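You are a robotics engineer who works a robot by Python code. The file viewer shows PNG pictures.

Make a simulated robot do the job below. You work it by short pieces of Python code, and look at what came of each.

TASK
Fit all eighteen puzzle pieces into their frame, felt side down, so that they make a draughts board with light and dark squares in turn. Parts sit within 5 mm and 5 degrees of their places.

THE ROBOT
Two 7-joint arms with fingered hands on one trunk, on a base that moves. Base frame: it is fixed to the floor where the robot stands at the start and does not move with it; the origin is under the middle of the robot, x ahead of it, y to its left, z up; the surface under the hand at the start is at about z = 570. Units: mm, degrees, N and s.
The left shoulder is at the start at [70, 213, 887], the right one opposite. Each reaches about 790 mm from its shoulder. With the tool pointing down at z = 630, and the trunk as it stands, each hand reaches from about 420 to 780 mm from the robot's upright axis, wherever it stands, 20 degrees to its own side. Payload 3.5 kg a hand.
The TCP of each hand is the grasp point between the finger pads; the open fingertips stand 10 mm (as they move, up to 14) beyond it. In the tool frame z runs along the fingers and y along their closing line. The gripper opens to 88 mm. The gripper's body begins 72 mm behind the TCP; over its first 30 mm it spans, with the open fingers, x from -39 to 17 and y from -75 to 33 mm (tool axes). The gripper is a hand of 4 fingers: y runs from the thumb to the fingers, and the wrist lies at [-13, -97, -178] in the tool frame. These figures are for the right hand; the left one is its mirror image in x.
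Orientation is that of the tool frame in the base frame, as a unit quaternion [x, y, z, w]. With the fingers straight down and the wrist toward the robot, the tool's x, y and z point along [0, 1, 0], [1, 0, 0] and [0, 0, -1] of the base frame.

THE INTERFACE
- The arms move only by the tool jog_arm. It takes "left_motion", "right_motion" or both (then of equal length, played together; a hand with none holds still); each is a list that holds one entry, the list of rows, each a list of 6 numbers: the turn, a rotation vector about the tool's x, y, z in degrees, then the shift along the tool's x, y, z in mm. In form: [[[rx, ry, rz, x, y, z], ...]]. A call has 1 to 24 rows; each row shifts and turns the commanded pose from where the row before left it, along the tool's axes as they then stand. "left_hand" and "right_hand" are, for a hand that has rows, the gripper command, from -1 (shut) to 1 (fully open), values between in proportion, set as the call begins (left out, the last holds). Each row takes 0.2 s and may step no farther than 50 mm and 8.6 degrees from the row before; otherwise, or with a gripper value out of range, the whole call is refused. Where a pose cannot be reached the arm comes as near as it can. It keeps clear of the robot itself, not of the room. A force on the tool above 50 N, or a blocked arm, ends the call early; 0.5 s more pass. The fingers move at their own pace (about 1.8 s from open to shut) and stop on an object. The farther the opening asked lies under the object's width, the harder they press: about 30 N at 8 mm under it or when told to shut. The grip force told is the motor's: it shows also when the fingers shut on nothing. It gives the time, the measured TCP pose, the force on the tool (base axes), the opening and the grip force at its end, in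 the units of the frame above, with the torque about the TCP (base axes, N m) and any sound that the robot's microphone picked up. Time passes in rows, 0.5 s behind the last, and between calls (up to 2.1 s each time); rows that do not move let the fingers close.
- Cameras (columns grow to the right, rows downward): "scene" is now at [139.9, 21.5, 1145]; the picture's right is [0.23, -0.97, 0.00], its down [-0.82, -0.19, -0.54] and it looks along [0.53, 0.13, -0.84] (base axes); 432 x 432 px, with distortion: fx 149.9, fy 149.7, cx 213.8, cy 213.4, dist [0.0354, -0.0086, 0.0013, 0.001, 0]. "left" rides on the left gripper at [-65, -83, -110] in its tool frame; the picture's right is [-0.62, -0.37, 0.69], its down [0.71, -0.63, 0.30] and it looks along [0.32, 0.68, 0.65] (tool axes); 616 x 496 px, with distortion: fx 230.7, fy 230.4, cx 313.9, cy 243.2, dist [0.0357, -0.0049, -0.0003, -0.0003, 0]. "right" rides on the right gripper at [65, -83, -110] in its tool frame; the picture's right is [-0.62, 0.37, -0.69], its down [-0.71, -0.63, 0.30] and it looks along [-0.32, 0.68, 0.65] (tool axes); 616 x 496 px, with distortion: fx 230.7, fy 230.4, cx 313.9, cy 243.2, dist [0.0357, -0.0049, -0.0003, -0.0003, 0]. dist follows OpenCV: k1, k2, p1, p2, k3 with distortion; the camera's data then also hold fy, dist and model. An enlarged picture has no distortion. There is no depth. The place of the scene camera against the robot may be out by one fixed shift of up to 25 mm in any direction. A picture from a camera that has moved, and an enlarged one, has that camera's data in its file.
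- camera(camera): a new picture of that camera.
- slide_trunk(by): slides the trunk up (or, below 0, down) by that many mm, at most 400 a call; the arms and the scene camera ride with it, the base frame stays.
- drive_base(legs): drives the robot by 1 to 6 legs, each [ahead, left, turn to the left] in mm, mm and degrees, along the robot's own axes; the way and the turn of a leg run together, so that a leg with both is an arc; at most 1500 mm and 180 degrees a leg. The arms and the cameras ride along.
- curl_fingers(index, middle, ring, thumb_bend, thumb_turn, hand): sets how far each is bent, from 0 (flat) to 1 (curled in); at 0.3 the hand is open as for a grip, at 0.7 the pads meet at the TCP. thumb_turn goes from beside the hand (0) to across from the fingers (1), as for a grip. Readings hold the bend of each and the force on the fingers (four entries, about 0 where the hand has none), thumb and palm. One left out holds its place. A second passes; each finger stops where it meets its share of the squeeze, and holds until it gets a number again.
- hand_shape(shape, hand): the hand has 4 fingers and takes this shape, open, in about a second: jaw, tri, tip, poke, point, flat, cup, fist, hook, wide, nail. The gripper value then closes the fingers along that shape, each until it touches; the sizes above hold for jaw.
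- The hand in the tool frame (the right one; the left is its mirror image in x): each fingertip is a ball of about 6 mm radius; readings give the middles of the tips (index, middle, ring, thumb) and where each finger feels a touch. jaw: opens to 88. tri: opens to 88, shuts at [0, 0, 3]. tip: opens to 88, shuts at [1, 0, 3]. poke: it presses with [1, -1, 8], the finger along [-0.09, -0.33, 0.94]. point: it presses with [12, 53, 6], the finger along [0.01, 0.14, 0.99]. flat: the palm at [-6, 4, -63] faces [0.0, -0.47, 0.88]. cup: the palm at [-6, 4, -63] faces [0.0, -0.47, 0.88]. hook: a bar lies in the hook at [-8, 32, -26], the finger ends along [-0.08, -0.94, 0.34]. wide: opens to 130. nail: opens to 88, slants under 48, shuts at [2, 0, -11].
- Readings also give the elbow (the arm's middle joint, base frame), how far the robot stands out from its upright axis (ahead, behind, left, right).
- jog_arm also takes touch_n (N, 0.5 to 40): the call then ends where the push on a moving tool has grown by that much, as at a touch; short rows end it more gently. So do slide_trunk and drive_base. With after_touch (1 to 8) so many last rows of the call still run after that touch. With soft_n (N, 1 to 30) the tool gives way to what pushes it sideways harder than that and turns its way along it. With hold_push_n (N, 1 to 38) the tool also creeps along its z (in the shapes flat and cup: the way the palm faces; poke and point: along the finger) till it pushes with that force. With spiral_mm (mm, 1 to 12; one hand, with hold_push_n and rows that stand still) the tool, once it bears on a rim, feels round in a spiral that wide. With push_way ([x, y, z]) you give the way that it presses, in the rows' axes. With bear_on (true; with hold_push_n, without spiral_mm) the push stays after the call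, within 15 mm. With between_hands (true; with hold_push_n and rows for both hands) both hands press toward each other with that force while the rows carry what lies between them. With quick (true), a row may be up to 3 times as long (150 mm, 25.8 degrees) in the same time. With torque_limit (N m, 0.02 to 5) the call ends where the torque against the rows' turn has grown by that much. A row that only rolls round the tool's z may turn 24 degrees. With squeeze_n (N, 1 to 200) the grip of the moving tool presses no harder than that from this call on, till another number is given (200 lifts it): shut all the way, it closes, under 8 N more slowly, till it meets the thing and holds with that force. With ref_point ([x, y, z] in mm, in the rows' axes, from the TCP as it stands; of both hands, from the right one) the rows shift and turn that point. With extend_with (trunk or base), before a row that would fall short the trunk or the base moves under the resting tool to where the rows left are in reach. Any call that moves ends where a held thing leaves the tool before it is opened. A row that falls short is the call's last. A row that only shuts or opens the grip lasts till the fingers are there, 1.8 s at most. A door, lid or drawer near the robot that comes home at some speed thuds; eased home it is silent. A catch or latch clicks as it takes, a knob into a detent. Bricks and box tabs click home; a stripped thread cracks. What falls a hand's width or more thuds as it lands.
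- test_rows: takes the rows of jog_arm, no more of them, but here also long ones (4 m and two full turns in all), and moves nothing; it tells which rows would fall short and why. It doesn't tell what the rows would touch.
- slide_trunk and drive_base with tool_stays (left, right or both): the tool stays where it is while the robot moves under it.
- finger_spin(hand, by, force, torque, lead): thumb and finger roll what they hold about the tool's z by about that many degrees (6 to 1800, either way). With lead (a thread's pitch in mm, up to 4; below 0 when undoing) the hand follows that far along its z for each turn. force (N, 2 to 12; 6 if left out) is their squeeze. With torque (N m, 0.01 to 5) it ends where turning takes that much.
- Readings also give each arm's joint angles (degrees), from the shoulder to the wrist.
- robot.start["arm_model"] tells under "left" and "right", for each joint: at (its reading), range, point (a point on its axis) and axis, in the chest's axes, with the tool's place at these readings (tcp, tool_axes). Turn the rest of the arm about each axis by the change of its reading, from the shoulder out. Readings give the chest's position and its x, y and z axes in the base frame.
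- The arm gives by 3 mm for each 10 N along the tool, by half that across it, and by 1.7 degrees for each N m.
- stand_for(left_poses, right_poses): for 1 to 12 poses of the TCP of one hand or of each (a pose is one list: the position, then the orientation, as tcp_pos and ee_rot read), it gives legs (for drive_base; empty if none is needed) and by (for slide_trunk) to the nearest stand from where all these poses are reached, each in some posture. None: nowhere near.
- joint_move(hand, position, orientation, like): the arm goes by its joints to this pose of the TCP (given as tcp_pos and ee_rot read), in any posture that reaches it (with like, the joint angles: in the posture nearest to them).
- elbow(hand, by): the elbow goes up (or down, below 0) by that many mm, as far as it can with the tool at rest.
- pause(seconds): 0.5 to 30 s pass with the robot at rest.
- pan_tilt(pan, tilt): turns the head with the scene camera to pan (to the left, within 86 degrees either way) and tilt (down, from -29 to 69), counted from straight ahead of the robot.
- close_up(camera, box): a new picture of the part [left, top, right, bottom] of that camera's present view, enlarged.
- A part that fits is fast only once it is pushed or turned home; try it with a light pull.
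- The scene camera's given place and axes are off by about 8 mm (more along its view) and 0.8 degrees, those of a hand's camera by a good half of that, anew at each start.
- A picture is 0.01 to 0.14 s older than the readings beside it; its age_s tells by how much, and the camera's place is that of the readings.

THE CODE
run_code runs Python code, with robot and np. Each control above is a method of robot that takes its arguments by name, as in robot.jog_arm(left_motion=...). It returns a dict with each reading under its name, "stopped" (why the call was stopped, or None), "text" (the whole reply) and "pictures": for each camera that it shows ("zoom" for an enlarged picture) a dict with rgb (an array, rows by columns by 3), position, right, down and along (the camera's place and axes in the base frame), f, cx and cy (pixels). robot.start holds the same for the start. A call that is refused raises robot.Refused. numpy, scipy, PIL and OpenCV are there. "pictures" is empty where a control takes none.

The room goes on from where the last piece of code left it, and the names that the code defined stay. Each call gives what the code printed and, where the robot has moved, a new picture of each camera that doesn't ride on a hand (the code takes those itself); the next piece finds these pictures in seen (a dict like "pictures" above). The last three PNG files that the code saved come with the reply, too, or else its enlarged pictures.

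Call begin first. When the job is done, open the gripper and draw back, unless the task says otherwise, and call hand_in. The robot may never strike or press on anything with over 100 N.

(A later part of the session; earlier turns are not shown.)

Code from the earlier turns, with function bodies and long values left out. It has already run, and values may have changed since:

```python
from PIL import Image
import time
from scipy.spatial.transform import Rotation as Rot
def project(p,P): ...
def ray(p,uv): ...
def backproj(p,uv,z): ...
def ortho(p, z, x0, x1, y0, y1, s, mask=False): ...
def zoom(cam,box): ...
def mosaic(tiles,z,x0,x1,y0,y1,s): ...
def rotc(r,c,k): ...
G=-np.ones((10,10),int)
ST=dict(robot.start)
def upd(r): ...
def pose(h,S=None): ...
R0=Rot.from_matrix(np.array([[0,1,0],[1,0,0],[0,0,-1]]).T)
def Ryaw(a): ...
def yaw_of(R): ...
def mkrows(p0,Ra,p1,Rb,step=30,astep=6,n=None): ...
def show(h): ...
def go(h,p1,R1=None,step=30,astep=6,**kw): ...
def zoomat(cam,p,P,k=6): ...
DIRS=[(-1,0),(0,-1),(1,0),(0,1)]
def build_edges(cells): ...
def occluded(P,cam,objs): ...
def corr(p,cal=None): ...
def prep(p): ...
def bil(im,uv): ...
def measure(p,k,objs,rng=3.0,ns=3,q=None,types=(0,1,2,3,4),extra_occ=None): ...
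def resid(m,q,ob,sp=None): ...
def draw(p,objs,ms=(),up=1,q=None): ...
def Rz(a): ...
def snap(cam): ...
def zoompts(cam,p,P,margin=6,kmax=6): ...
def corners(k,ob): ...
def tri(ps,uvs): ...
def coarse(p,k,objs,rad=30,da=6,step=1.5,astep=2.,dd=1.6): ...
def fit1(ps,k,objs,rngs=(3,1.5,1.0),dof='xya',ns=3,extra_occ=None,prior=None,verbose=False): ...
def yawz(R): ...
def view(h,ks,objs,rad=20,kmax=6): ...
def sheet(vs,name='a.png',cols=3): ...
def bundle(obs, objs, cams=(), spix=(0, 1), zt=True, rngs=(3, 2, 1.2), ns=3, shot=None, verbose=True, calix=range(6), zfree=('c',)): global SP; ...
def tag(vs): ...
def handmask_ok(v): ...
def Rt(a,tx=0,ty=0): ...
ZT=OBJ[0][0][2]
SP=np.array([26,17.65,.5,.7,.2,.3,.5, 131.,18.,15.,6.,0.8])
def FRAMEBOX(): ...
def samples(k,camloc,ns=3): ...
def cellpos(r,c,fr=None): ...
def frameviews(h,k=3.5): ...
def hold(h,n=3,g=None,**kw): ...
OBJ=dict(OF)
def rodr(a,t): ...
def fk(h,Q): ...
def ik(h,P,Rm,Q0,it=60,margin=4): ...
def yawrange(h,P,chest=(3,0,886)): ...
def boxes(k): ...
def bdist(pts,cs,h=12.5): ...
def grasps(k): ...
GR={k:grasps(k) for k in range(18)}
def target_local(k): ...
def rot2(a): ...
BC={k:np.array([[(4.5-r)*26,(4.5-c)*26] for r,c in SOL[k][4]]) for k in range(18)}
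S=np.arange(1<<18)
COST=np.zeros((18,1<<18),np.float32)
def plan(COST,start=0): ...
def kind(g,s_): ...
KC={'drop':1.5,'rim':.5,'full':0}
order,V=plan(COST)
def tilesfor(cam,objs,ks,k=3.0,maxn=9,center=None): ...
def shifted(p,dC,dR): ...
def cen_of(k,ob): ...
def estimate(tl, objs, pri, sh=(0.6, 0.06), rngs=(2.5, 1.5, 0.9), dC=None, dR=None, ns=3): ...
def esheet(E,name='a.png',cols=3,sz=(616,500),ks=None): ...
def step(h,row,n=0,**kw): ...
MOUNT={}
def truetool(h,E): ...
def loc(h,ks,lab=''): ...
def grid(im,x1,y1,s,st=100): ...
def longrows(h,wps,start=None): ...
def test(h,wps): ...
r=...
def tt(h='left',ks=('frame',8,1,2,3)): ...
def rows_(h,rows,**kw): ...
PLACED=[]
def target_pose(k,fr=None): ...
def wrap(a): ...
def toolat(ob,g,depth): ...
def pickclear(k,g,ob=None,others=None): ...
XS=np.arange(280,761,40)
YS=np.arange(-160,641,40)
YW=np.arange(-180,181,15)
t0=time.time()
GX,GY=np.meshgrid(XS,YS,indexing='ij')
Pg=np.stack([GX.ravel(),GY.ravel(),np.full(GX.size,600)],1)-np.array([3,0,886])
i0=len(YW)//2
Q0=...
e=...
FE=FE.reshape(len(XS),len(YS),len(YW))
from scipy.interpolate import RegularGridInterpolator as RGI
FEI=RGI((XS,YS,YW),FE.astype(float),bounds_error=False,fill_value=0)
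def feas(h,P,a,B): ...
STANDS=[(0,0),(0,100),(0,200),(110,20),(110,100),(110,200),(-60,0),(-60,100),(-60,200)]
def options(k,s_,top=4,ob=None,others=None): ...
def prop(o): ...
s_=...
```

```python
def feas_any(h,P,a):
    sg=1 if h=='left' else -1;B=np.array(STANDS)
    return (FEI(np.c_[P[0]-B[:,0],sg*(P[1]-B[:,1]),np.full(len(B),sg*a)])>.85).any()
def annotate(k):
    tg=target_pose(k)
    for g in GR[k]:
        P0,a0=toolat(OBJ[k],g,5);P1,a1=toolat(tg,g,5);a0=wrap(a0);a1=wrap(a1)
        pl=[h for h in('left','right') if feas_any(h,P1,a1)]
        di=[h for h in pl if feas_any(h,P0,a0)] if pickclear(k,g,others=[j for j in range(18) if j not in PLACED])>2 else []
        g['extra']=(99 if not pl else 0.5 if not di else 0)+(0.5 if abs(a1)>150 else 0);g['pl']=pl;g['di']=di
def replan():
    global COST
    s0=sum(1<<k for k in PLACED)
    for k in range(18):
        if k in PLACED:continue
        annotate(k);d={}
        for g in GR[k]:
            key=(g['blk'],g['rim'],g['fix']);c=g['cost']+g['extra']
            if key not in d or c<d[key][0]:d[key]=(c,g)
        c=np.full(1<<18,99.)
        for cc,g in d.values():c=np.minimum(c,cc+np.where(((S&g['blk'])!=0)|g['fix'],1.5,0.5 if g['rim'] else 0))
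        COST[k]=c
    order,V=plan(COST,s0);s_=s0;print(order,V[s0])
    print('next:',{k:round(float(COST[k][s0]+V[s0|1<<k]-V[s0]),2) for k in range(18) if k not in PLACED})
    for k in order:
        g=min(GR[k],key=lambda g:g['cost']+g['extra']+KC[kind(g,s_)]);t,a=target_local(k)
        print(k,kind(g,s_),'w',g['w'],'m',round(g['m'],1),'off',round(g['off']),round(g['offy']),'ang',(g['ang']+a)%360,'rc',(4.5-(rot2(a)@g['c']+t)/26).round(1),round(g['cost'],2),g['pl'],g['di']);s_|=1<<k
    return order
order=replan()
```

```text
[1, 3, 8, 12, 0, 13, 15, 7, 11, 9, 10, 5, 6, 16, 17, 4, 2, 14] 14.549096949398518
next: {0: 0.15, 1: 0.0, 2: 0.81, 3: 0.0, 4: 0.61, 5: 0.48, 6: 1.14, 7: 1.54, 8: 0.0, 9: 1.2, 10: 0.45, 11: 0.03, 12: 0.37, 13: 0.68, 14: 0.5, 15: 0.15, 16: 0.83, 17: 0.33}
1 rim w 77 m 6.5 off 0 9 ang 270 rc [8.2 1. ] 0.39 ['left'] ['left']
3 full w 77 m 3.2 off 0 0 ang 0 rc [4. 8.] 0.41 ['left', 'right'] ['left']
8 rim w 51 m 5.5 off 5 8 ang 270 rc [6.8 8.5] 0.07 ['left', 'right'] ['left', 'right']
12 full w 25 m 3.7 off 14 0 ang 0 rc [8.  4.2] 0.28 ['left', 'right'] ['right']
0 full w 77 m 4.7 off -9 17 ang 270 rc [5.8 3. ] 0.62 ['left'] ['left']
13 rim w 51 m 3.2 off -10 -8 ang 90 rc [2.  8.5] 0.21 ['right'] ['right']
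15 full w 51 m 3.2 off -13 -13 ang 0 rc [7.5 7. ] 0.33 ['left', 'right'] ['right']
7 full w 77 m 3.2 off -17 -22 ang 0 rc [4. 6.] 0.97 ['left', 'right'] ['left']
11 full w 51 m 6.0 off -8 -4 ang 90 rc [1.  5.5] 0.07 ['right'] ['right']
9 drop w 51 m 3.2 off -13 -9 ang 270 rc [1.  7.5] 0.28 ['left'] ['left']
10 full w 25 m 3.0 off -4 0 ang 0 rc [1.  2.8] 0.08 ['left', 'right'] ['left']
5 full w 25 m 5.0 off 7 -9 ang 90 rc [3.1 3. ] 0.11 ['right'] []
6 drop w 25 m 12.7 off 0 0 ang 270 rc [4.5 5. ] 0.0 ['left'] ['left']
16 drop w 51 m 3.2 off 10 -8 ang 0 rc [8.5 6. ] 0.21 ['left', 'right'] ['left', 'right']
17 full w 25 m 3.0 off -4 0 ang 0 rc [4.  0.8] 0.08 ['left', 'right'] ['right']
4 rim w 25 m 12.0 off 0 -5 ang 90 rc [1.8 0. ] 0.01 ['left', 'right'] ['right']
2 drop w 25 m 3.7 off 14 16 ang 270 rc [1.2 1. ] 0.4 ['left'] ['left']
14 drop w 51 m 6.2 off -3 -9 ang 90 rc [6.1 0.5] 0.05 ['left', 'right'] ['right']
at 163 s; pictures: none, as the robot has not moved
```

```python
HELD={'left':None,'right':None}   # (k, pose in tool frame)
TT={}  # last true tool pose
SIG_T=[1.5,1.5,.05,.05,.05,1.5];SIG_P=[.4,.4,.15,.1,.1,.4];SIG_H=[2,2,2,2,2,2]
def comp(a,b):return a[0]+a[1].apply(b[0]),a[1]*b[1]
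def inv(a):return -a[1].inv().apply(a[0]),a[1].inv()
def nomtool(h,p):
    q=corr(p);Rc=Rot.from_matrix(np.stack([q['right'],q['down'],q['along']],1))
    R=Rc*MOUNT[h][1].inv();return q['position']-R.apply(MOUNT[h][0]),R
BIAS={'left':np.zeros(3),'right':np.zeros(3)}
def look(h,free={},rad=190,maxn=5,k=2.8,rngs=(2.5,1.5,0.9),sh=(1.0,0.08),commit=True,focus=None):
    p=snap(h);T=nomtool(h,p);objs=dict(OBJ);pri={}
    T0=(T[0]+BIAS[h],T[1]);hk=HELD[h][0] if HELD[h] else None
    if hk is not None:objs[hk]=comp(T0,HELD[h][1])
    c=T[0] if focus is None else np.array(focus,float)
    oth=HELD['left' if h=='right' else 'right']
    if oth:objs.pop(oth[0])
    for j in objs:
        if j=='frame' or j==hk or np.linalg.norm(cen_of(j,objs[j])[:2]-c[:2])<rad+60:pri[j]=SIG_P if j in PLACED else None
    pri.update(free)
    tl=[]
    if hk is not None:
        pri[hk]=SIG_H
        z=zoompts(h,p,corners(hk,objs[hk]),margin=10);tl=[z]
    tl+=tilesfor(h,objs,[j for j in pri if j!=hk],k=k,maxn=maxn,center=(c,rad))[1]
    E=estimate(tl,objs,pri,sh=sh,rngs=rngs,dC=BIAS[h]);E['T']=TT[h]=truetool(h,E);E['p']=p
    if commit:
        for j in pri:
            if pri[j] is not None and E['inl'][j]>=10 and (j in free or j==hk):OBJ[j]=E['objs'][j]
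        if hk is not None and E['inl'][hk]>=12:HELD[h]=(hk,comp(inv(E['T']),E['objs'][hk]))
    return E
def relmove(h,T0,T1,step=25,astep=6,**kw):
    rows=mkrows(T0[0],T0[1],np.array(T1[0],float),T1[1],step,astep)
    for i in range(0,len(rows),24):
        r=rows_(h,rows[i:i+24],**kw)
        if r['stopped']:print('STOPPED',r['stopped']);break
    if 'short' in r['text']:print([l for l in r['text'].split('\n') if 'short' in l])
    return r
def vert(h,dz,n=None,**kw):
    n=n or int(max(1,np.ceil(abs(dz)/12)))
    R=TT[h][1] if h in TT and np.degrees((TT[h][1].inv()*pose(h)[1]).magnitude())<1 else pose(h)[1]
    d=R.inv().apply([0,0,dz/n])
    return rows_(h,[[0,0,0,*d]]*n,**kw)
def travel(h,P,a,z=680,check=True):
    p0,R_=pose(h);a0=yaw_of(R_);a0=a0+360*round((YAW.get(h,a0)-a0)/360)
    P=np.array(P,float);z=max(z,P[2])
    wps=[]
    if p0[2]<z-3:wps.append(([p0[0],p0[1],z],R_))
    s0=np.array(wps[0][0]) if wps else p0;n=int(max(1,np.ceil(abs(a-a0)/20),np.ceil(np.linalg.norm(P[:2]-p0[:2])/80)))
    for i in range(1,n+1):wps.append((s0+(np.array([P[0],P[1],z])-s0)*i/n,Ryaw(a0+(a-a0)*i/n)))
    if P[2]<z-1:wps.append((P,Ryaw(a)))
    if check:
        t=test(h,wps)['text']
        if 'every row is in reach' not in t:raise RuntimeError(t)
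    rows=[];pc_,Rc=p0,R_
    for p1,R1 in wps:
        rows+=mkrows(pc_,Rc,np.array(p1,float),R1,step=22 if HELD[h] else 30,astep=5.5);pc_,Rc=np.array(p1,float),R1
    for i in range(0,len(rows),24):
        r=rows_(h,rows[i:i+24])
        if r['stopped']:raise RuntimeError(r['stopped'])
    YAW[h]=a;TT.pop(h,None)
    if np.linalg.norm(pose(h)[0]-P)>8:print('OFF',pose(h)[0],P,r['text'])
    return r
YAW={}
def errs(T,P,a):
    return np.concatenate([np.array(P)-T[0],np.degrees((Ryaw(a)*T[1].inv()).as_rotvec())])
def grip(h,gap,n=1,**kw):return hold(h,n,np.clip(gap/44-1,-1,1),**kw)
def prepick(o,depth=6,extra=13):
    h,g=o['h'],o['g'];k=g['k']
    if ST[h+'_shape']!='tri':upd(robot.hand_shape(shape='tri',hand=h))
    grip(h,min(88,g['w']+extra))
    P,a=toolat(OBJ[k],g,depth);a=a+360*round((o['a0']-a)/360)
    travel(h,P+[0,0,30],a)
    for dz in(30,18,None):
        E=look(h,free={k:SIG_T},rngs=(3.5,2,1) if dz==30 else (2,1))
        P,a=toolat(OBJ[k],g,depth);e=errs(E['T'],P,a)
        print('hover err',e.round(2),'inl',E['inl'][k],'dC',E['dC'].round(1))
        if E['inl'][k]<15:raise RuntimeError('piece not seen')
        if dz==30:relmove(h,E['T'],(P+[0,0,18],Ryaw(a)))
        elif dz==18:
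            if abs(e[:2]).max()>1.5:relmove(h,E['T'],(P+[0,0,18],Ryaw(a)));E=look(h,free={k:SIG_T},rngs=(2,1))
            r=relmove(h,E['T'],(P,Ryaw(a)),step=4,touch_n=4)
    return E
o=options(10,0)[0];prop(o)
E=prepick(o,depth=7)
Image.fromarray(E['p']['rgb']).save('b.png');esheet(E)
```

```text
left full cost 0.11 w 25 m 3.0 off -4 0 yaw -84->-5 cl 62 both [(0, 0), (0, 100), (0, 200), (110, 20), (110, 100), (-60, 0), (-60, 100)]
hover err [ -0.95  -1.34 -28.66   0.61   0.19   0.16] inl 8 dC [ 2.5  0.9 -0.9]
Traceback (most recent call last):
  File "code31", line 85, in <module>
    E=prepick(o,depth=7)
  File "code31", line 78, in prepick
    if E['inl'][k]<15:raise RuntimeError('piece not seen')
                      ^^^^^^^^^^^^^^^^^^^^^^^^^^^^^^^^^^^^
RuntimeError: piece not seen
at 168 s; pictures: scene, 762_zoom.png, 763_zoom.png, 764_zoom.png
```

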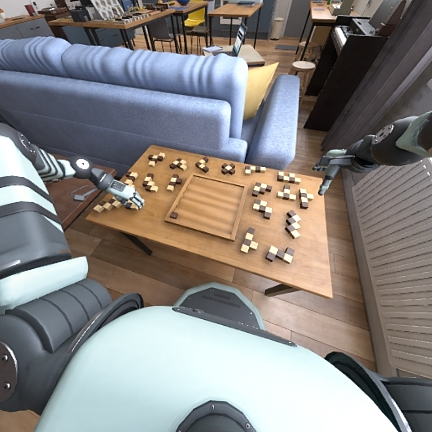

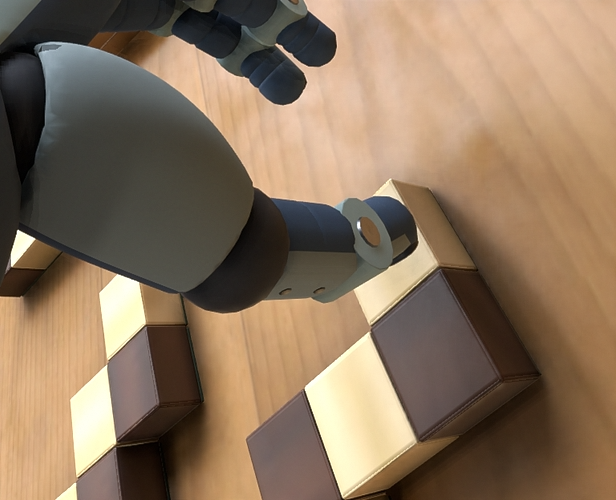

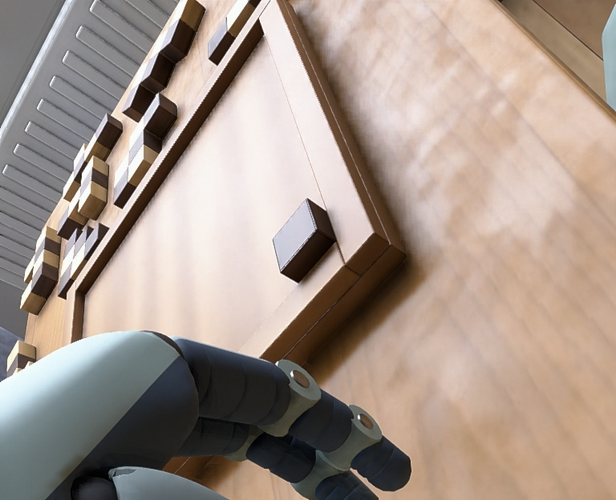

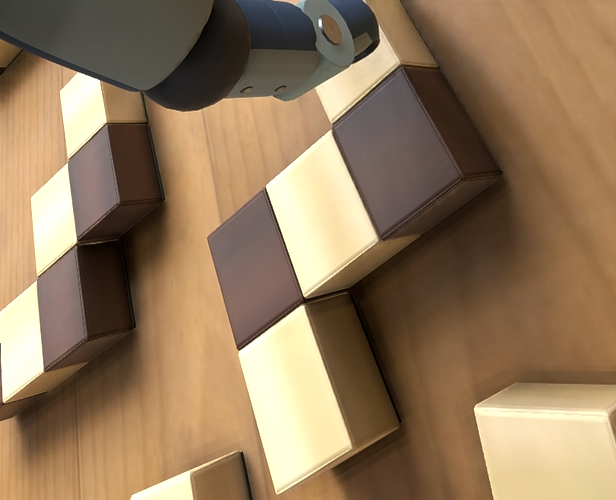

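```python
E=look('left',free={10:SIG_T},rngs=(3.5,2,1),commit=False)
print(E['inl'],E['tot'],E['dC'],np.degrees(E['dR'].as_rotvec()),E['objs'][10][0],OBJ[10][0],ST['robot x, y, heading'],ST['chest position']);show('left')
esheet(E)
```

```text
{6: 0, 7: 71, 8: 11, 9: 6, 10: 3, 'c': 0, 'frame': 126} {6: 0, 7: 71, 8: 11, 9: 6, 10: 3, 'c': 2, 'frame': 126} [ 2.511  0.923 -0.955] [-0.019 -0.042  0.039] [434.155 457.697 569.553] [434.999 457.572 569.554] [0.4, -0.2, -0.3] [2.8, 0.4, 884.5]
left [416.6 430.3 612.1] yaw -84.16 z-axis [ 0.003 -0.012 -1.   ] F [0.5, 0.4, 0.8] gap 38.6 q [121.1, 39.8, -31.8, 73.8, -64.4, -50.0, -87.0]
at 168 s; pictures: a.png
```

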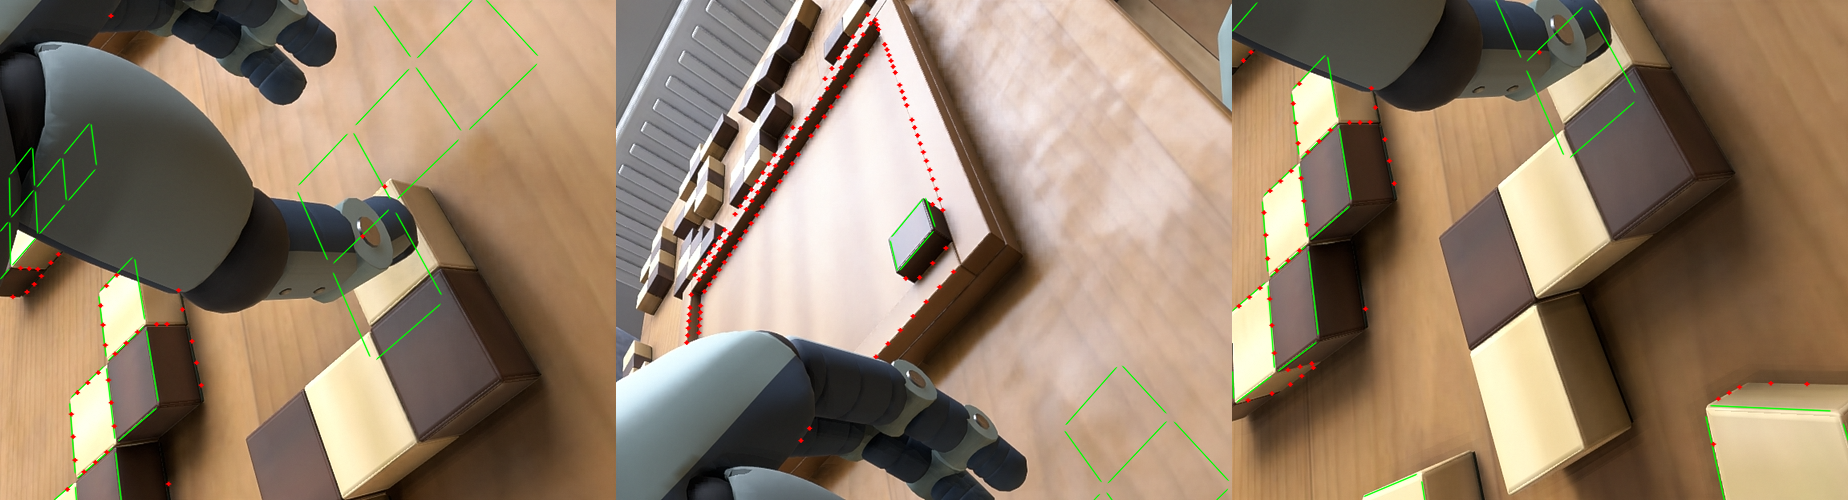

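```python
print(ST['text'])
Image.fromarray(zoom('scene',[80,160,180,260])['rgb']).resize((864,864)).save('b.png')
r=vert('left',90);print(r['text'][:200])
Image.fromarray(zoom('scene',[80,160,180,260])['rgb']).resize((864,864)).save('c.png')
p=snap('left');Image.fromarray(draw(p,OBJ,up=2)).save('a.png')
```

```text
clock: 168.3
left_tcp_pos: [416.6, 430.3, 612.1]
left_ee_rot: [0.999, 0.051, 0.001, 0.006]
left_ft_force: [0.5, 0.4, 0.8]
left_moment: [-0.03, -0.01, 0.04]
left_finger_gap: 38.6
left_grasp_force: 0.1
left_shape: tri
left_bend: [0.52, 0.53, 0.95, 0.53, 1.0]
left_finger forces: [0.0, 0.0, 0.0, 0.0, 0.0, 0.0]
left_fingertips: [[-7.6, 24.4, 2.1], [6.4, 25.6, 2.3], [21.4, -6.2, -46.5], [-0.3, -26.2, 3.1]]
left_joint angles: [121.1, 39.8, -31.8, 73.8, -64.4, -50.0, -87.0]
left_elbow: [265.6, 414.2, 975.3]
right_tcp_pos: [520.9, -201.9, 798.6]
right_ee_rot: [0.707, 0.708, 0.001, -0.002]
right_ft_force: [0.6, -0.7, 0.4]
right_moment: [-0.04, 0.03, 0.01]
right_finger_gap: 87.3
right_grasp_force: 0.1
right_shape: jaw
right_bend: [0.3, 0.3, 0.3, 0.3, 0.97]
right_finger forces: [0.0, 0.0, 0.1, 0.1, 0.0, 0.0]
right_fingertips: [[5.3, 48.9, 2.3], [-8.9, 50.0, 3.1], [-22.6, 49.8, 0.6], [-0.5, -50.3, 1.1]]
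right_joint angles: [153.8, 28.9, 31.5, 113.7, 40.7, -5.7, -14.8]
right_elbow: [209.3, -341.8, 1111.0]
left joints allow a turn about the tool's z of: [110.0, -340.0]
trunk travel left (down, up): [-450.0, 390.0]
robot x, y, heading: [0.4, -0.2, -0.3]
stands out: [586.0, 265.0, 614.0, 414.0]
chest position: [2.8, 0.4, 884.5]
chest axes: [[1.0, 0.0, -0.0029], [0.0, 1.0, -0.0009], [0.0029, 0.0009, 1.0]]
head pan, tilt: [13.4, 57.0]
clock: 170.3
left_tcp_pos: [416.3, 429.8, 701.6]
left_ee_rot: [0.999, 0.051, 0.001, 0.006]
left_ft_force: [1.0, -1.2, 0.2]
left_moment: [-0.04, 0.01, 0.03]
left_finger_gap: 38.6
left_grasp_force: 0.1
at 170 s; pictures: scene, b.png, c.png, a.png
```

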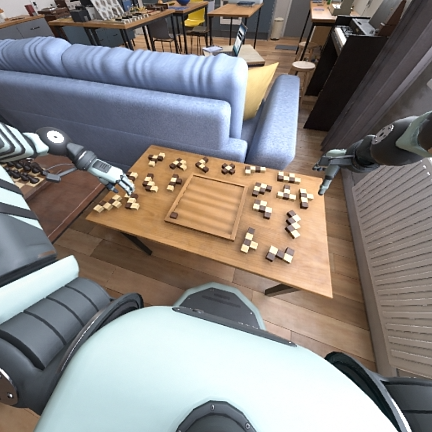

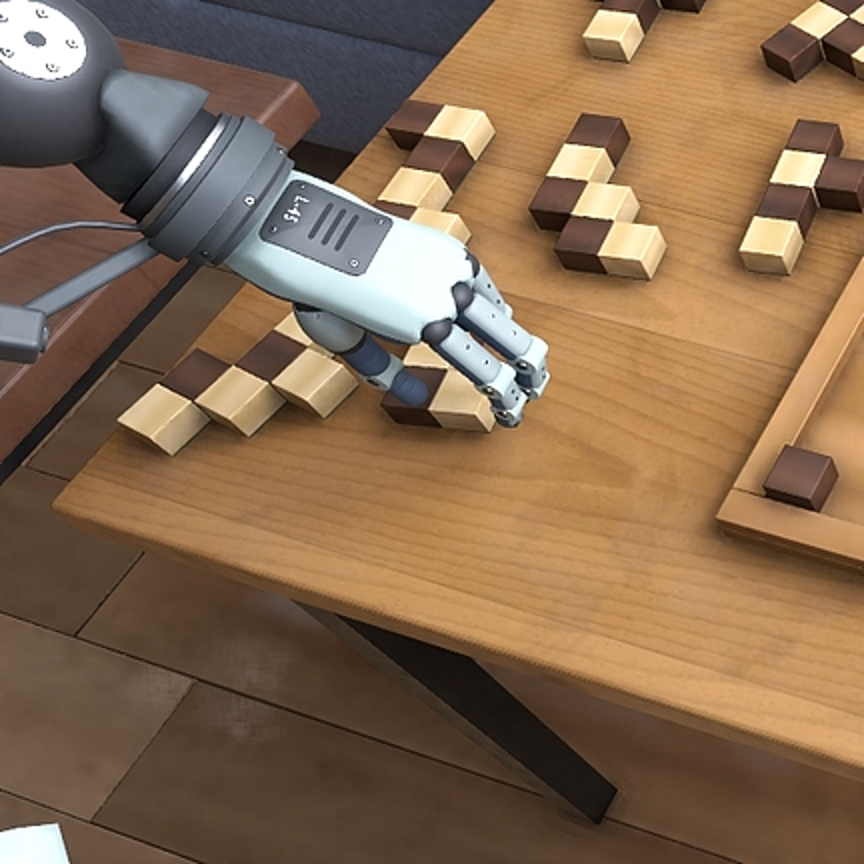

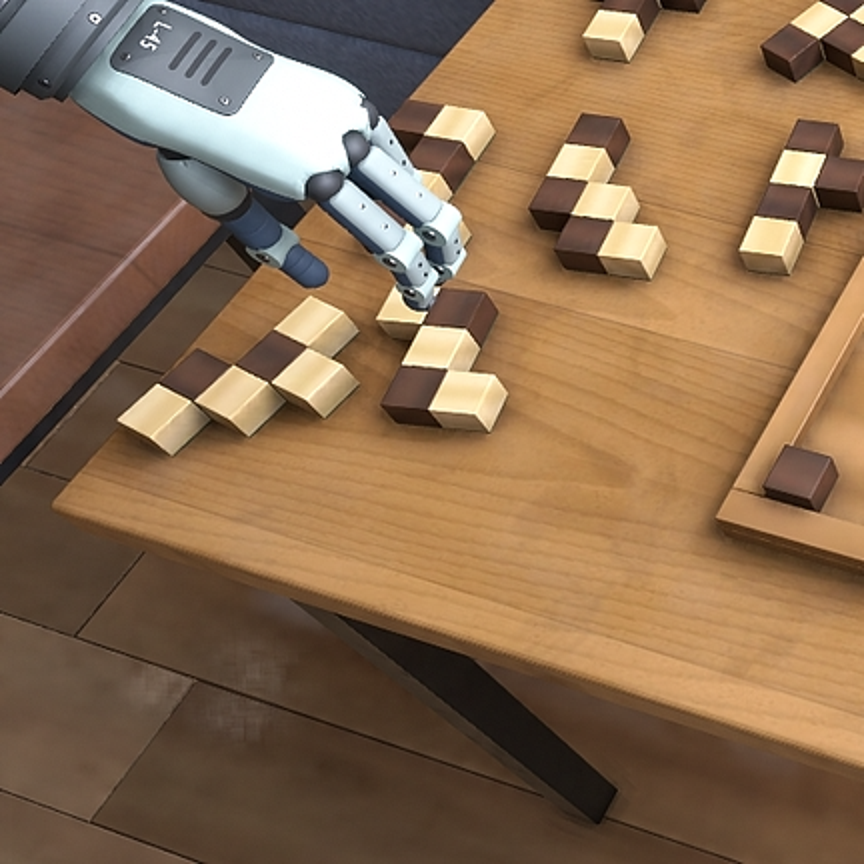

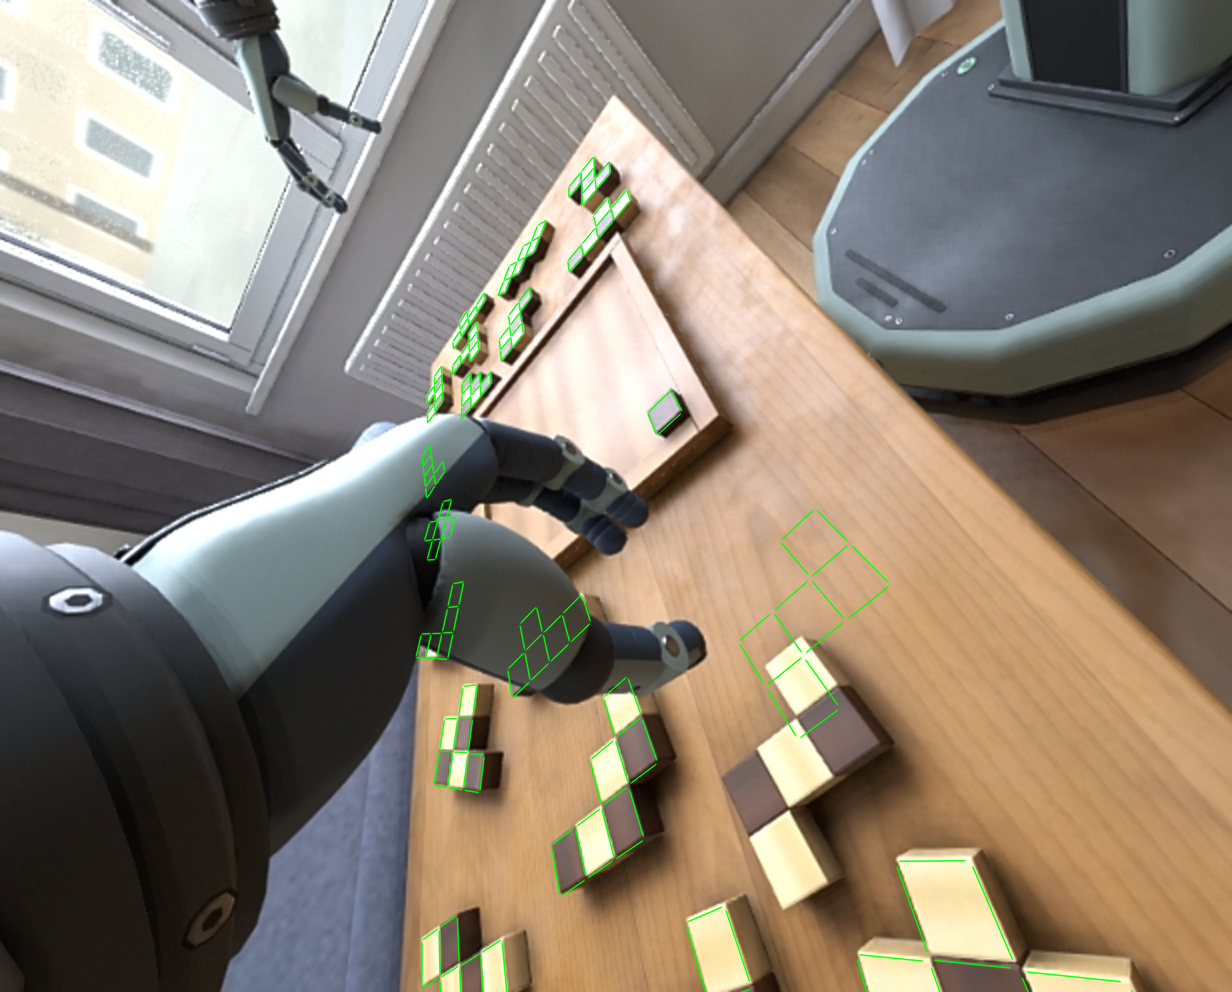

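```python
def refind(cam,k,rad=70,da=20,guess=None):
    p=snap(cam);o=dict(OBJ)
    if guess is not None:o[k]=guess
    ob,sc=coarse(p,k,o,rad=rad,da=da,step=2,astep=4,dd=2.0)
    o[k]=ob;z=zoompts(cam,p,corners(k,ob),margin=12)
    ob,sc=coarse(z,k,o,rad=5,da=4,step=1,astep=1);o[k]=ob
    ob,ms,inf=fit1([z],k,o);print('refind',k,ob[0].round(1),round(yawz(ob[1]),1),round(float(sc)),inf)
    return ob
old=OBJ[10];OBJ[10]=refind('left',10);print(OBJ[10][0]-old[0])
E=look('left',free={10:SIG_T});print(E['inl'],E['dC'],OBJ[10][0],yawz(OBJ[10][1]))
for o in options(10,0):prop(o)
o=options(10,0)[0]
E=prepick(o,depth=7)
Image.fromarray(E['p']['rgb']).save('b.png');esheet(E)
```

```text
refind 10 [476.6 506.6 569.6] 6.2 73 {'n': 42, 'mad': 0.05502403022629372, 'inl': 42}
[41.582 49.039  0.   ]
{6: 16, 7: 43, 8: 5, 9: 44, 10: 85, 'c': 0, 'frame': 76} [ 1.546  1.139 -0.293] [477.713 507.479 569.539] 6.252693346871163
   left full cost 0.11 w 25 m 3.0 off -4 0 yaw -84->-5 cl 21 both [(0, 100), (0, 200), (110, 20), (110, 100), (110, 200), (-60, 100)]
   left full cost 0.65 w 51 m 6.5 off -22 13 yaw -84->-5 cl 3 both [(0, 100), (0, 200), (110, 20), (110, 100), (110, 200)]
   left full cost 0.90 w 77 m 6.2 off -3 0 yaw -174->-95 cl 27 both ([(0, 100), (0, 200), (-60, 200)], [(110, 20), (110, 100), (110, 200)])
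   left full cost 0.96 w 25 m 3.0 off -22 -26 yaw 6->85 cl 9 both [(110, 20)]
hover err [ -0.34  -0.19 -31.28  -0.2   -0.25  -0.05] inl 52 dC [ 2.4 -1.  -1. ]
hover err [ -0.11  -0.31 -17.5   -0.23  -0.03  -0.02] inl 47 dC [ 1.8  1.  -0.4]
hover err [ 0.11  0.12  1.29  0.37  0.07 -0.07] inl 59 dC [ 1.   0.8 -0.2]
at 174 s; pictures: scene, b.png, a.png
```

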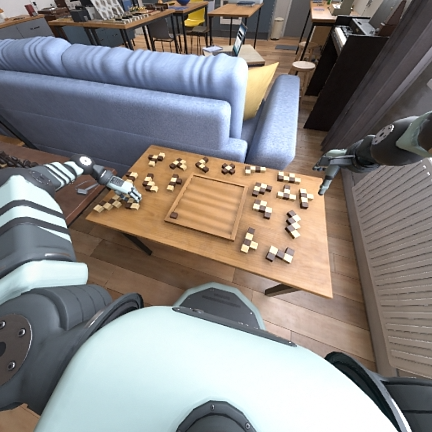

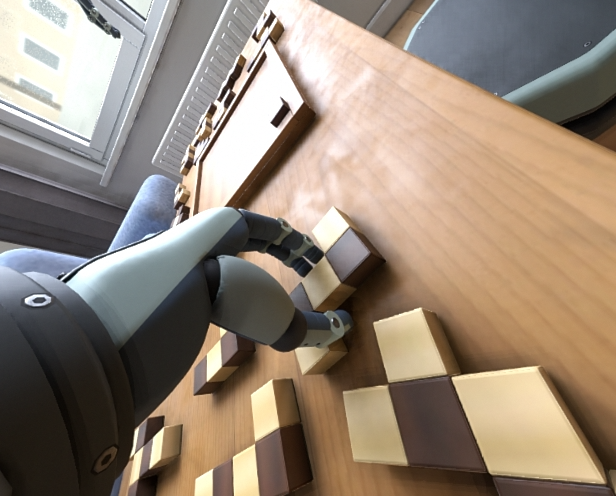

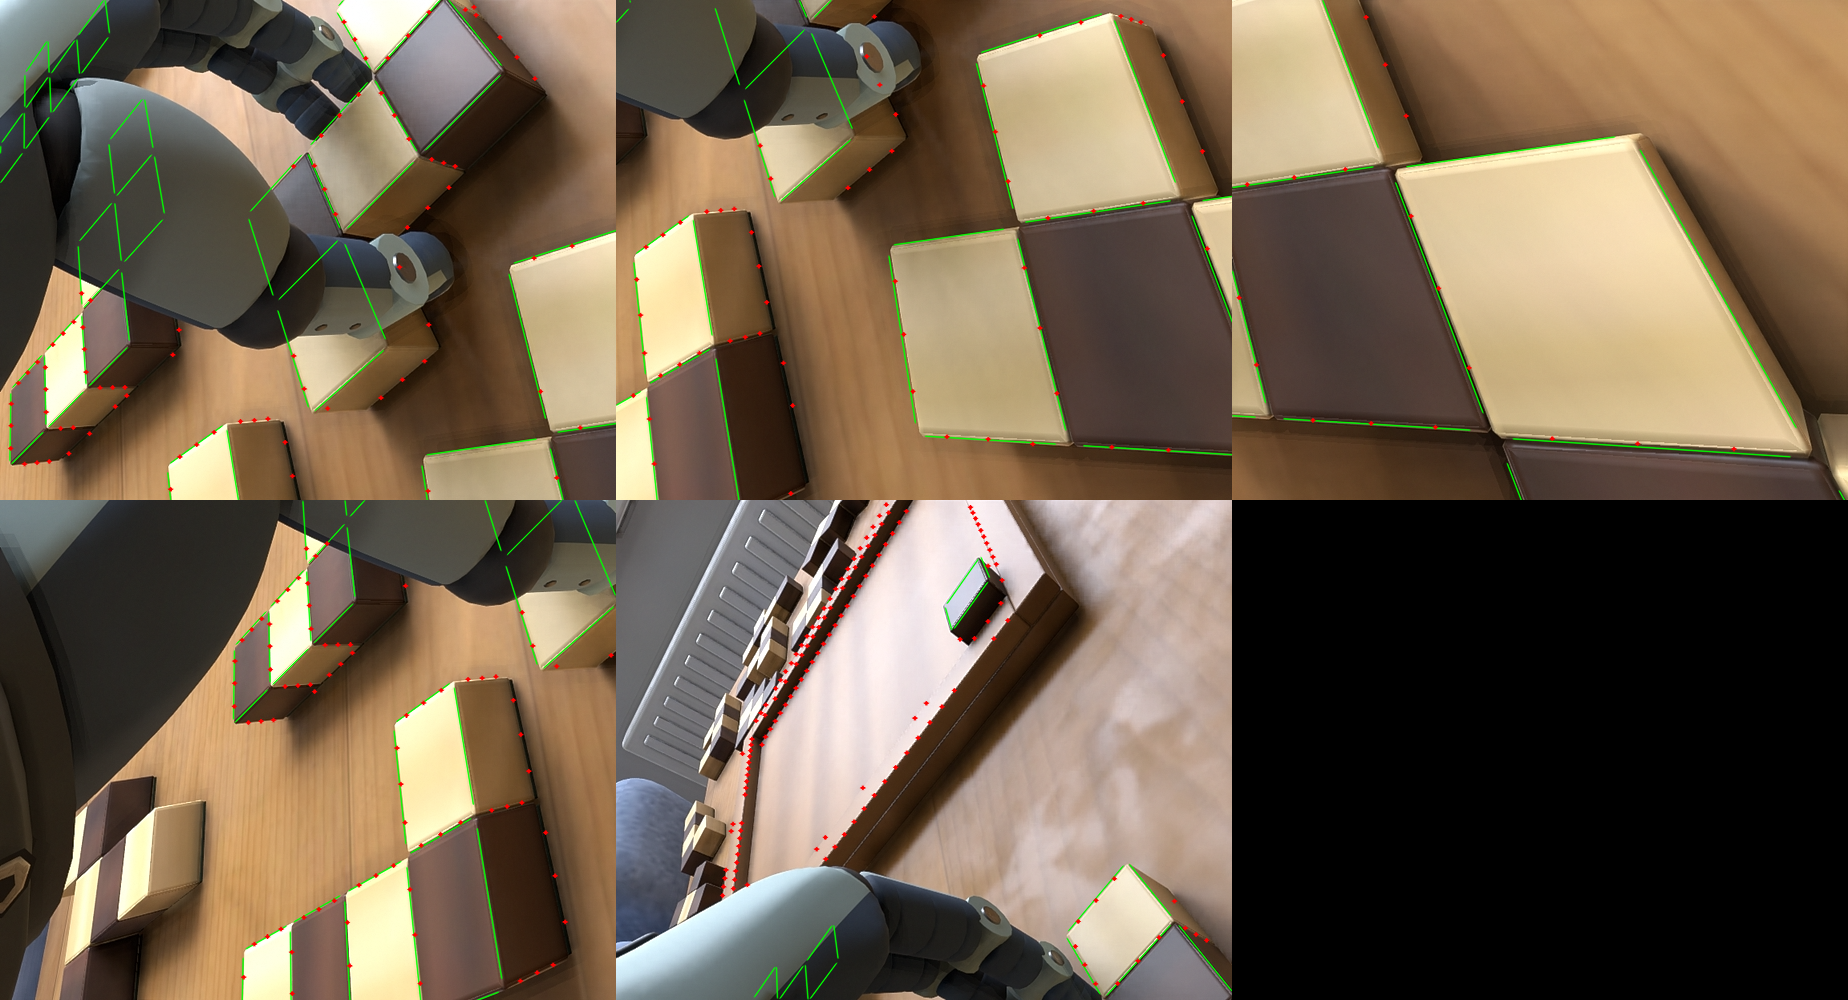

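```python
def rel_report(h):
    k,(p,R)=HELD[h];M=(R0*R).as_matrix()
    print('in hand: cen',cen_of(k,(p,R)).round(2),'tilt',(M[:2,2]*57.3).round(2),'yaw %.2f'%np.degrees(np.arctan2(M[1,0],M[0,0])),'gap',ST[h+'_finger_gap'],'gf',ST[h+'_grasp_force'],ST[h+'_finger forces'])
def close_lift(o,sq=10,lift=35):
    h,g=o['h'],o['g'];k=g['k']
    HELD[h]=(k,comp(inv(TT[h]),OBJ[k]));rel_report(h)
    r=hold(h,4,-1,squeeze_n=sq)
    E=look(h,maxn=2,rngs=(4,2,1));rel_report(h)
    r=vert(h,8,n=2);r=vert(h,lift-8)
    if r['stopped']:print(r['stopped'])
    E=look(h,maxn=2,rngs=(4,2,1));rel_report(h);print(E['inl'],E['sd'][k],'z',OBJ[k][0][2])
    return E
E=close_lift(o);print(ST['text'][:700]);esheet(E)
```

```text
in hand: cen [-3.88 -0.13  3.66] tilt [0.39 0.04] yaw 89.93 gap 38.6 gf 0.1 [0.0, 0.0, 0.0, 0.0, 0.0, 0.0]
in hand: cen [-4.16 -0.28  3.28] tilt [1.19 0.65] yaw 90.84 gap 21.4 gf 10.3 [4.5, 5.0, 0.1, 0.0, 9.4, 0.1]
in hand: cen [-4.24 -0.54  3.1 ] tilt [1.29 0.67] yaw 90.98 gap 21.4 gf 9.9 [4.6, 4.9, 0.0, 0.0, 9.5, 0.0]
{6: 32, 7: 59, 8: 3, 9: 54, 10: 45, 'c': 0, 'frame': 7} [0.143 0.172 0.197 0.239 0.269 0.213] z 605.7784962996521
clock: 178.1
left_tcp_pos: [458.8, 478.4, 618.3]
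left_ee_rot: [0.999, 0.054, 0.001, 0.003]
left_ft_force: [0.6, 1.0, -0.7]
left_moment: [-0.01, 0.01, 0.0]
left_finger_gap: 21.4
left_grasp_force: 9.9
left_shape: tri
left_bend: [0.61, 0.61, 1.0, 0.6, 1.0]
left_finger forces: [4.6, 4.9, 0.0, 0.0, 9.5, 0.0]
left_fingertips: [[-8.2, 16.2, 2.9], [8.3, 15.9, 2.4], [20.9, -3.9, -55.2], [-0.4, -17.5, 2.2]]
left_touch: [[-7.1, 12.1, 2.6], [6.2, 12.0, 3.3], -, [0.9, -13.2, 1.9]]
left_joint angles: [108.2, 53.1, -0.8, 47.2, -53.6, -73.8, -83.2]
left_elbow: [247.8, 449.2, 913.0]
right_tcp_pos: [520.9, -202.0, 798.7]
right_ee_rot: [0.707, 0.708, 0.001, -0.002]
right_ft_force: [0.2, 0.0, -0.2]
right_moment
at 178 s; pictures: scene, a.png
```

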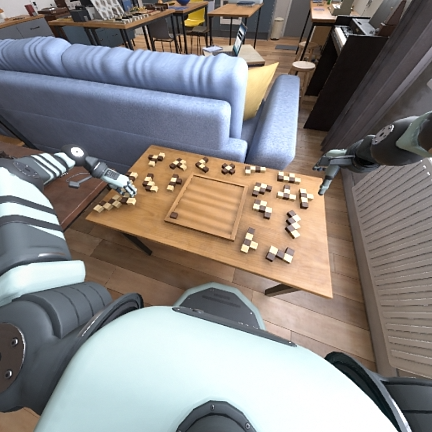

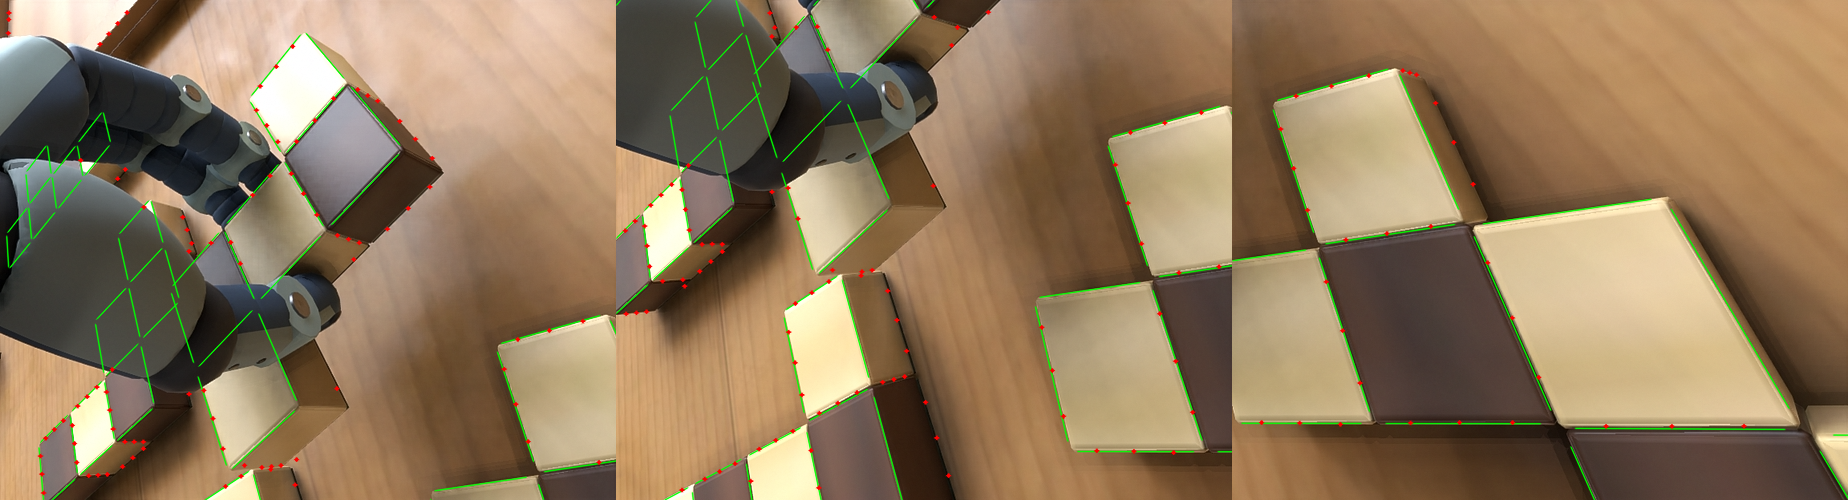

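```python
from scipy.optimize import minimize
CEN={k:BC[k].mean(0) for k in BC}
CONS=[]  # (k,j,point,normal from k to j)
for r in range(10):
    for c in range(10):
        k=int(G[r,c])
        if k<0:continue
        for dr,dc in DIRS:
            r2,c2=r+dr,c+dc
            j=int(G[r2,c2]) if 0<=r2<10 and 0<=c2<10 else -2
            if j==k or j>k:continue
            n=np.array([-dr,-dc],float);t=np.array([-n[1],n[0]]);p_=np.array([(4.5-r)*26,(4.5-c)*26])+13*n
            for sg in(-1,1):CONS.append((k,j,p_+sg*12*t,n))
GM=np.zeros((len(CONS),18,3))
for i,(k,j,p_,n) in enumerate(CONS):
    for a,sg in((k,-1),(j,1)):
        if a>=0:
            d=p_-CEN[a];GM[i,a]=sg*np.array([n[0],n[1],np.radians(1)*(-d[1]*n[0]+d[0]*n[1])])
GM=GM.reshape(len(CONS),54);CK=np.array([c[0] for c in CONS]);CJ=np.array([c[1] for c in CONS])
def dev(k,ob,fr=None):
    # offset of the piece from its nominal seat, in the frame's axes: dx,dy,dz,tiltx,tilty,yaw
    fr=fr or OBJ['frame'];tg=target_pose(k,fr)
    return np.concatenate([fr[1].inv().apply(cen_of(k,ob)-cen_of(k,tg)),np.degrees(fr[1].inv().apply((ob[1]*tg[1].inv()).as_rotvec()))])
def devpose(k,d,dz=0):
    fr=OBJ['frame'];tg=target_pose(k);c=cen_of(k,tg);r=Rz(d[2])
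    return c+fr[1].apply([d[0],d[1],dz])+r.apply(tg[0]-c),r*tg[1]
def state():
    X=np.zeros((18,3))
    for j in PLACED:X[j]=dev(j,OBJ[j])[[0,1,5]]
    return X
def best_dev(k):
    X=state();fr=np.array([j not in PLACED for j in range(18)]);ix=np.repeat(fr,3)
    rows=(GM[:,ix]!=0).any(1);A=GM[rows][:,ix];b=1+GM[rows][:,~ix]@X.ravel()[~ix]
    wv=np.where(CJ[rows]<0,0.5,1.0)
    def f(x):
        e=wv*np.exp(np.minimum(-(b+A@x)/0.25,30));return np.log(e.sum())+0.01*x@x,-(A.T@e)/0.25/e.sum()+0.02*x
    x=minimize(f,np.zeros(ix.sum()),jac=True,method='L-BFGS-B',options=dict(gtol=1e-9,ftol=1e-14)).x
    X[fr]=x.reshape(-1,3);return X[k],X
def gaps(k,d=None,X=None,allp=False):
    X=state() if X is None else X.copy()
    if d is not None:X[k]=d
    g=1+GM@X.ravel();out={}
    for j in list(range(18) if allp else PLACED)+[-1,-2]:
        m=((CK==k)&(CJ==j))|((CK==j)&(CJ==k))
        if m.any() and j!=k:out[j]=round(float(g[m].min()),2)
    return out
MEAN={}
def hlook(h,maxn=4,**kw):
    E=look(h,maxn=maxn,rad=170,**kw);k=HELD[h][0]
    for j in PLACED:
        if E['inl'].get(j,0)>=20:
            d0=dev(j,OBJ[j]);d1=dev(j,E['objs'][j]);s=E['sd'][j][[0,1,5]];K=np.clip(0.25**2/(0.25**2+(2*s)**2),0,.6)
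            OBJ[j]=devpose(j,d0[[0,1,5]]+K*(d1-d0)[[0,1,5]])
    E['dev']=dev(k,E['objs'][k]);return E
def pmove(h,E,delta,n=None,**kw):
    # move the held piece by delta (frame axes: shift, turn about its centre)
    k=HELD[h][0];fr=OBJ['frame'][1];c=cen_of(k,E['objs'][k]);T=E['T']
    r=Rot.from_rotvec(np.radians(fr.apply(delta[3:])));T1=(c+fr.apply(delta[:3])+r.apply(T[0]-c),r*T[1])
    rows=mkrows(T[0],T[1],T1[0],T1[1],step=6,astep=2,n=n)
    r=rows_(h,rows,**kw)
    if r['stopped']:print('  stop:',r['stopped'],ST[h+'_ft_force'])
    if 'short' in r['text']:print([l for l in r['text'].split('\n') if 'short' in l])
    return r
def fmt(h,E):
    k=HELD[h][0];return 'dev %s gaps %s inl %d F %s'%(E['dev'].round(2),gaps(k,E['dev'][[0,1,5]]),E['inl'][k],ST[h+'_ft_force'])
def hover(h,dz,a1,iters=3,first=True):
    k=HELD[h][0];d,_=best_dev(k)
    if first:
        T=comp(devpose(k,d,dz+10),inv(HELD[h][1]));a=yaw_of(T[1]);a+=360*round((a1-a)/360)
        travel(h,T[0],a,z=655)
    m=None
    for i in range(iters+1):
        E=hlook(h,rngs=(4,2,1) if i==0 else (2,1));print(fmt(h,E))
        if E['inl'][k]<15:raise RuntimeError('held piece not seen')
        y=E['dev'];d,_=best_dev(k);goal=np.array([d[0],d[1],dz,0,0,d[2]])
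        K=np.array([.5,.5,.5,.6,.6,.7]);m=y.copy() if (m is None or i==1) else m+K*(y-m)
        if i==iters:break
        dl=goal-m;pmove(h,E,dl);m=m+dl
    MEAN[h]=m;print('goal',goal.round(2),'mean',m.round(2));return E
E=hover('left',13,o['a1']);esheet(E);print(E['inl'],E['sd'][10],E['sdc'])
```

```text
dev [ 0.22 -0.28 21.95 -0.47  0.95  0.15] gaps {-2: 0.68} inl 76 F [0.3, 0.1, -0.8]
dev [-0.27 -0.07 13.53 -0.01  0.01  0.17] gaps {-2: 1.16} inl 80 F [-0.8, -0.2, -0.7]
dev [ 0.46  0.81 12.95 -0.12  0.12  0.16] gaps {-2: 0.43} inl 79 F [-0.1, 0.2, -1.0]
dev [ 0.25  0.14 12.98 -0.08  0.06  0.18] gaps {-2: 0.63} inl 76 F [-1.1, 0.0, -0.5]
goal [ 0.07  0.04 13.    0.    0.    0.  ] mean [ 0.16  0.09 12.99 -0.05  0.04  0.13]
{1: 32, 2: 22, 8: 39, 10: 76, 'c': 0, 3: 90, 'frame': 78} [0.102 0.087 0.097 0.167 0.207 0.104] [0.074 0.134 0.085 0.021 0.02  0.02 ]
at 186 s; pictures: scene, a.png
```

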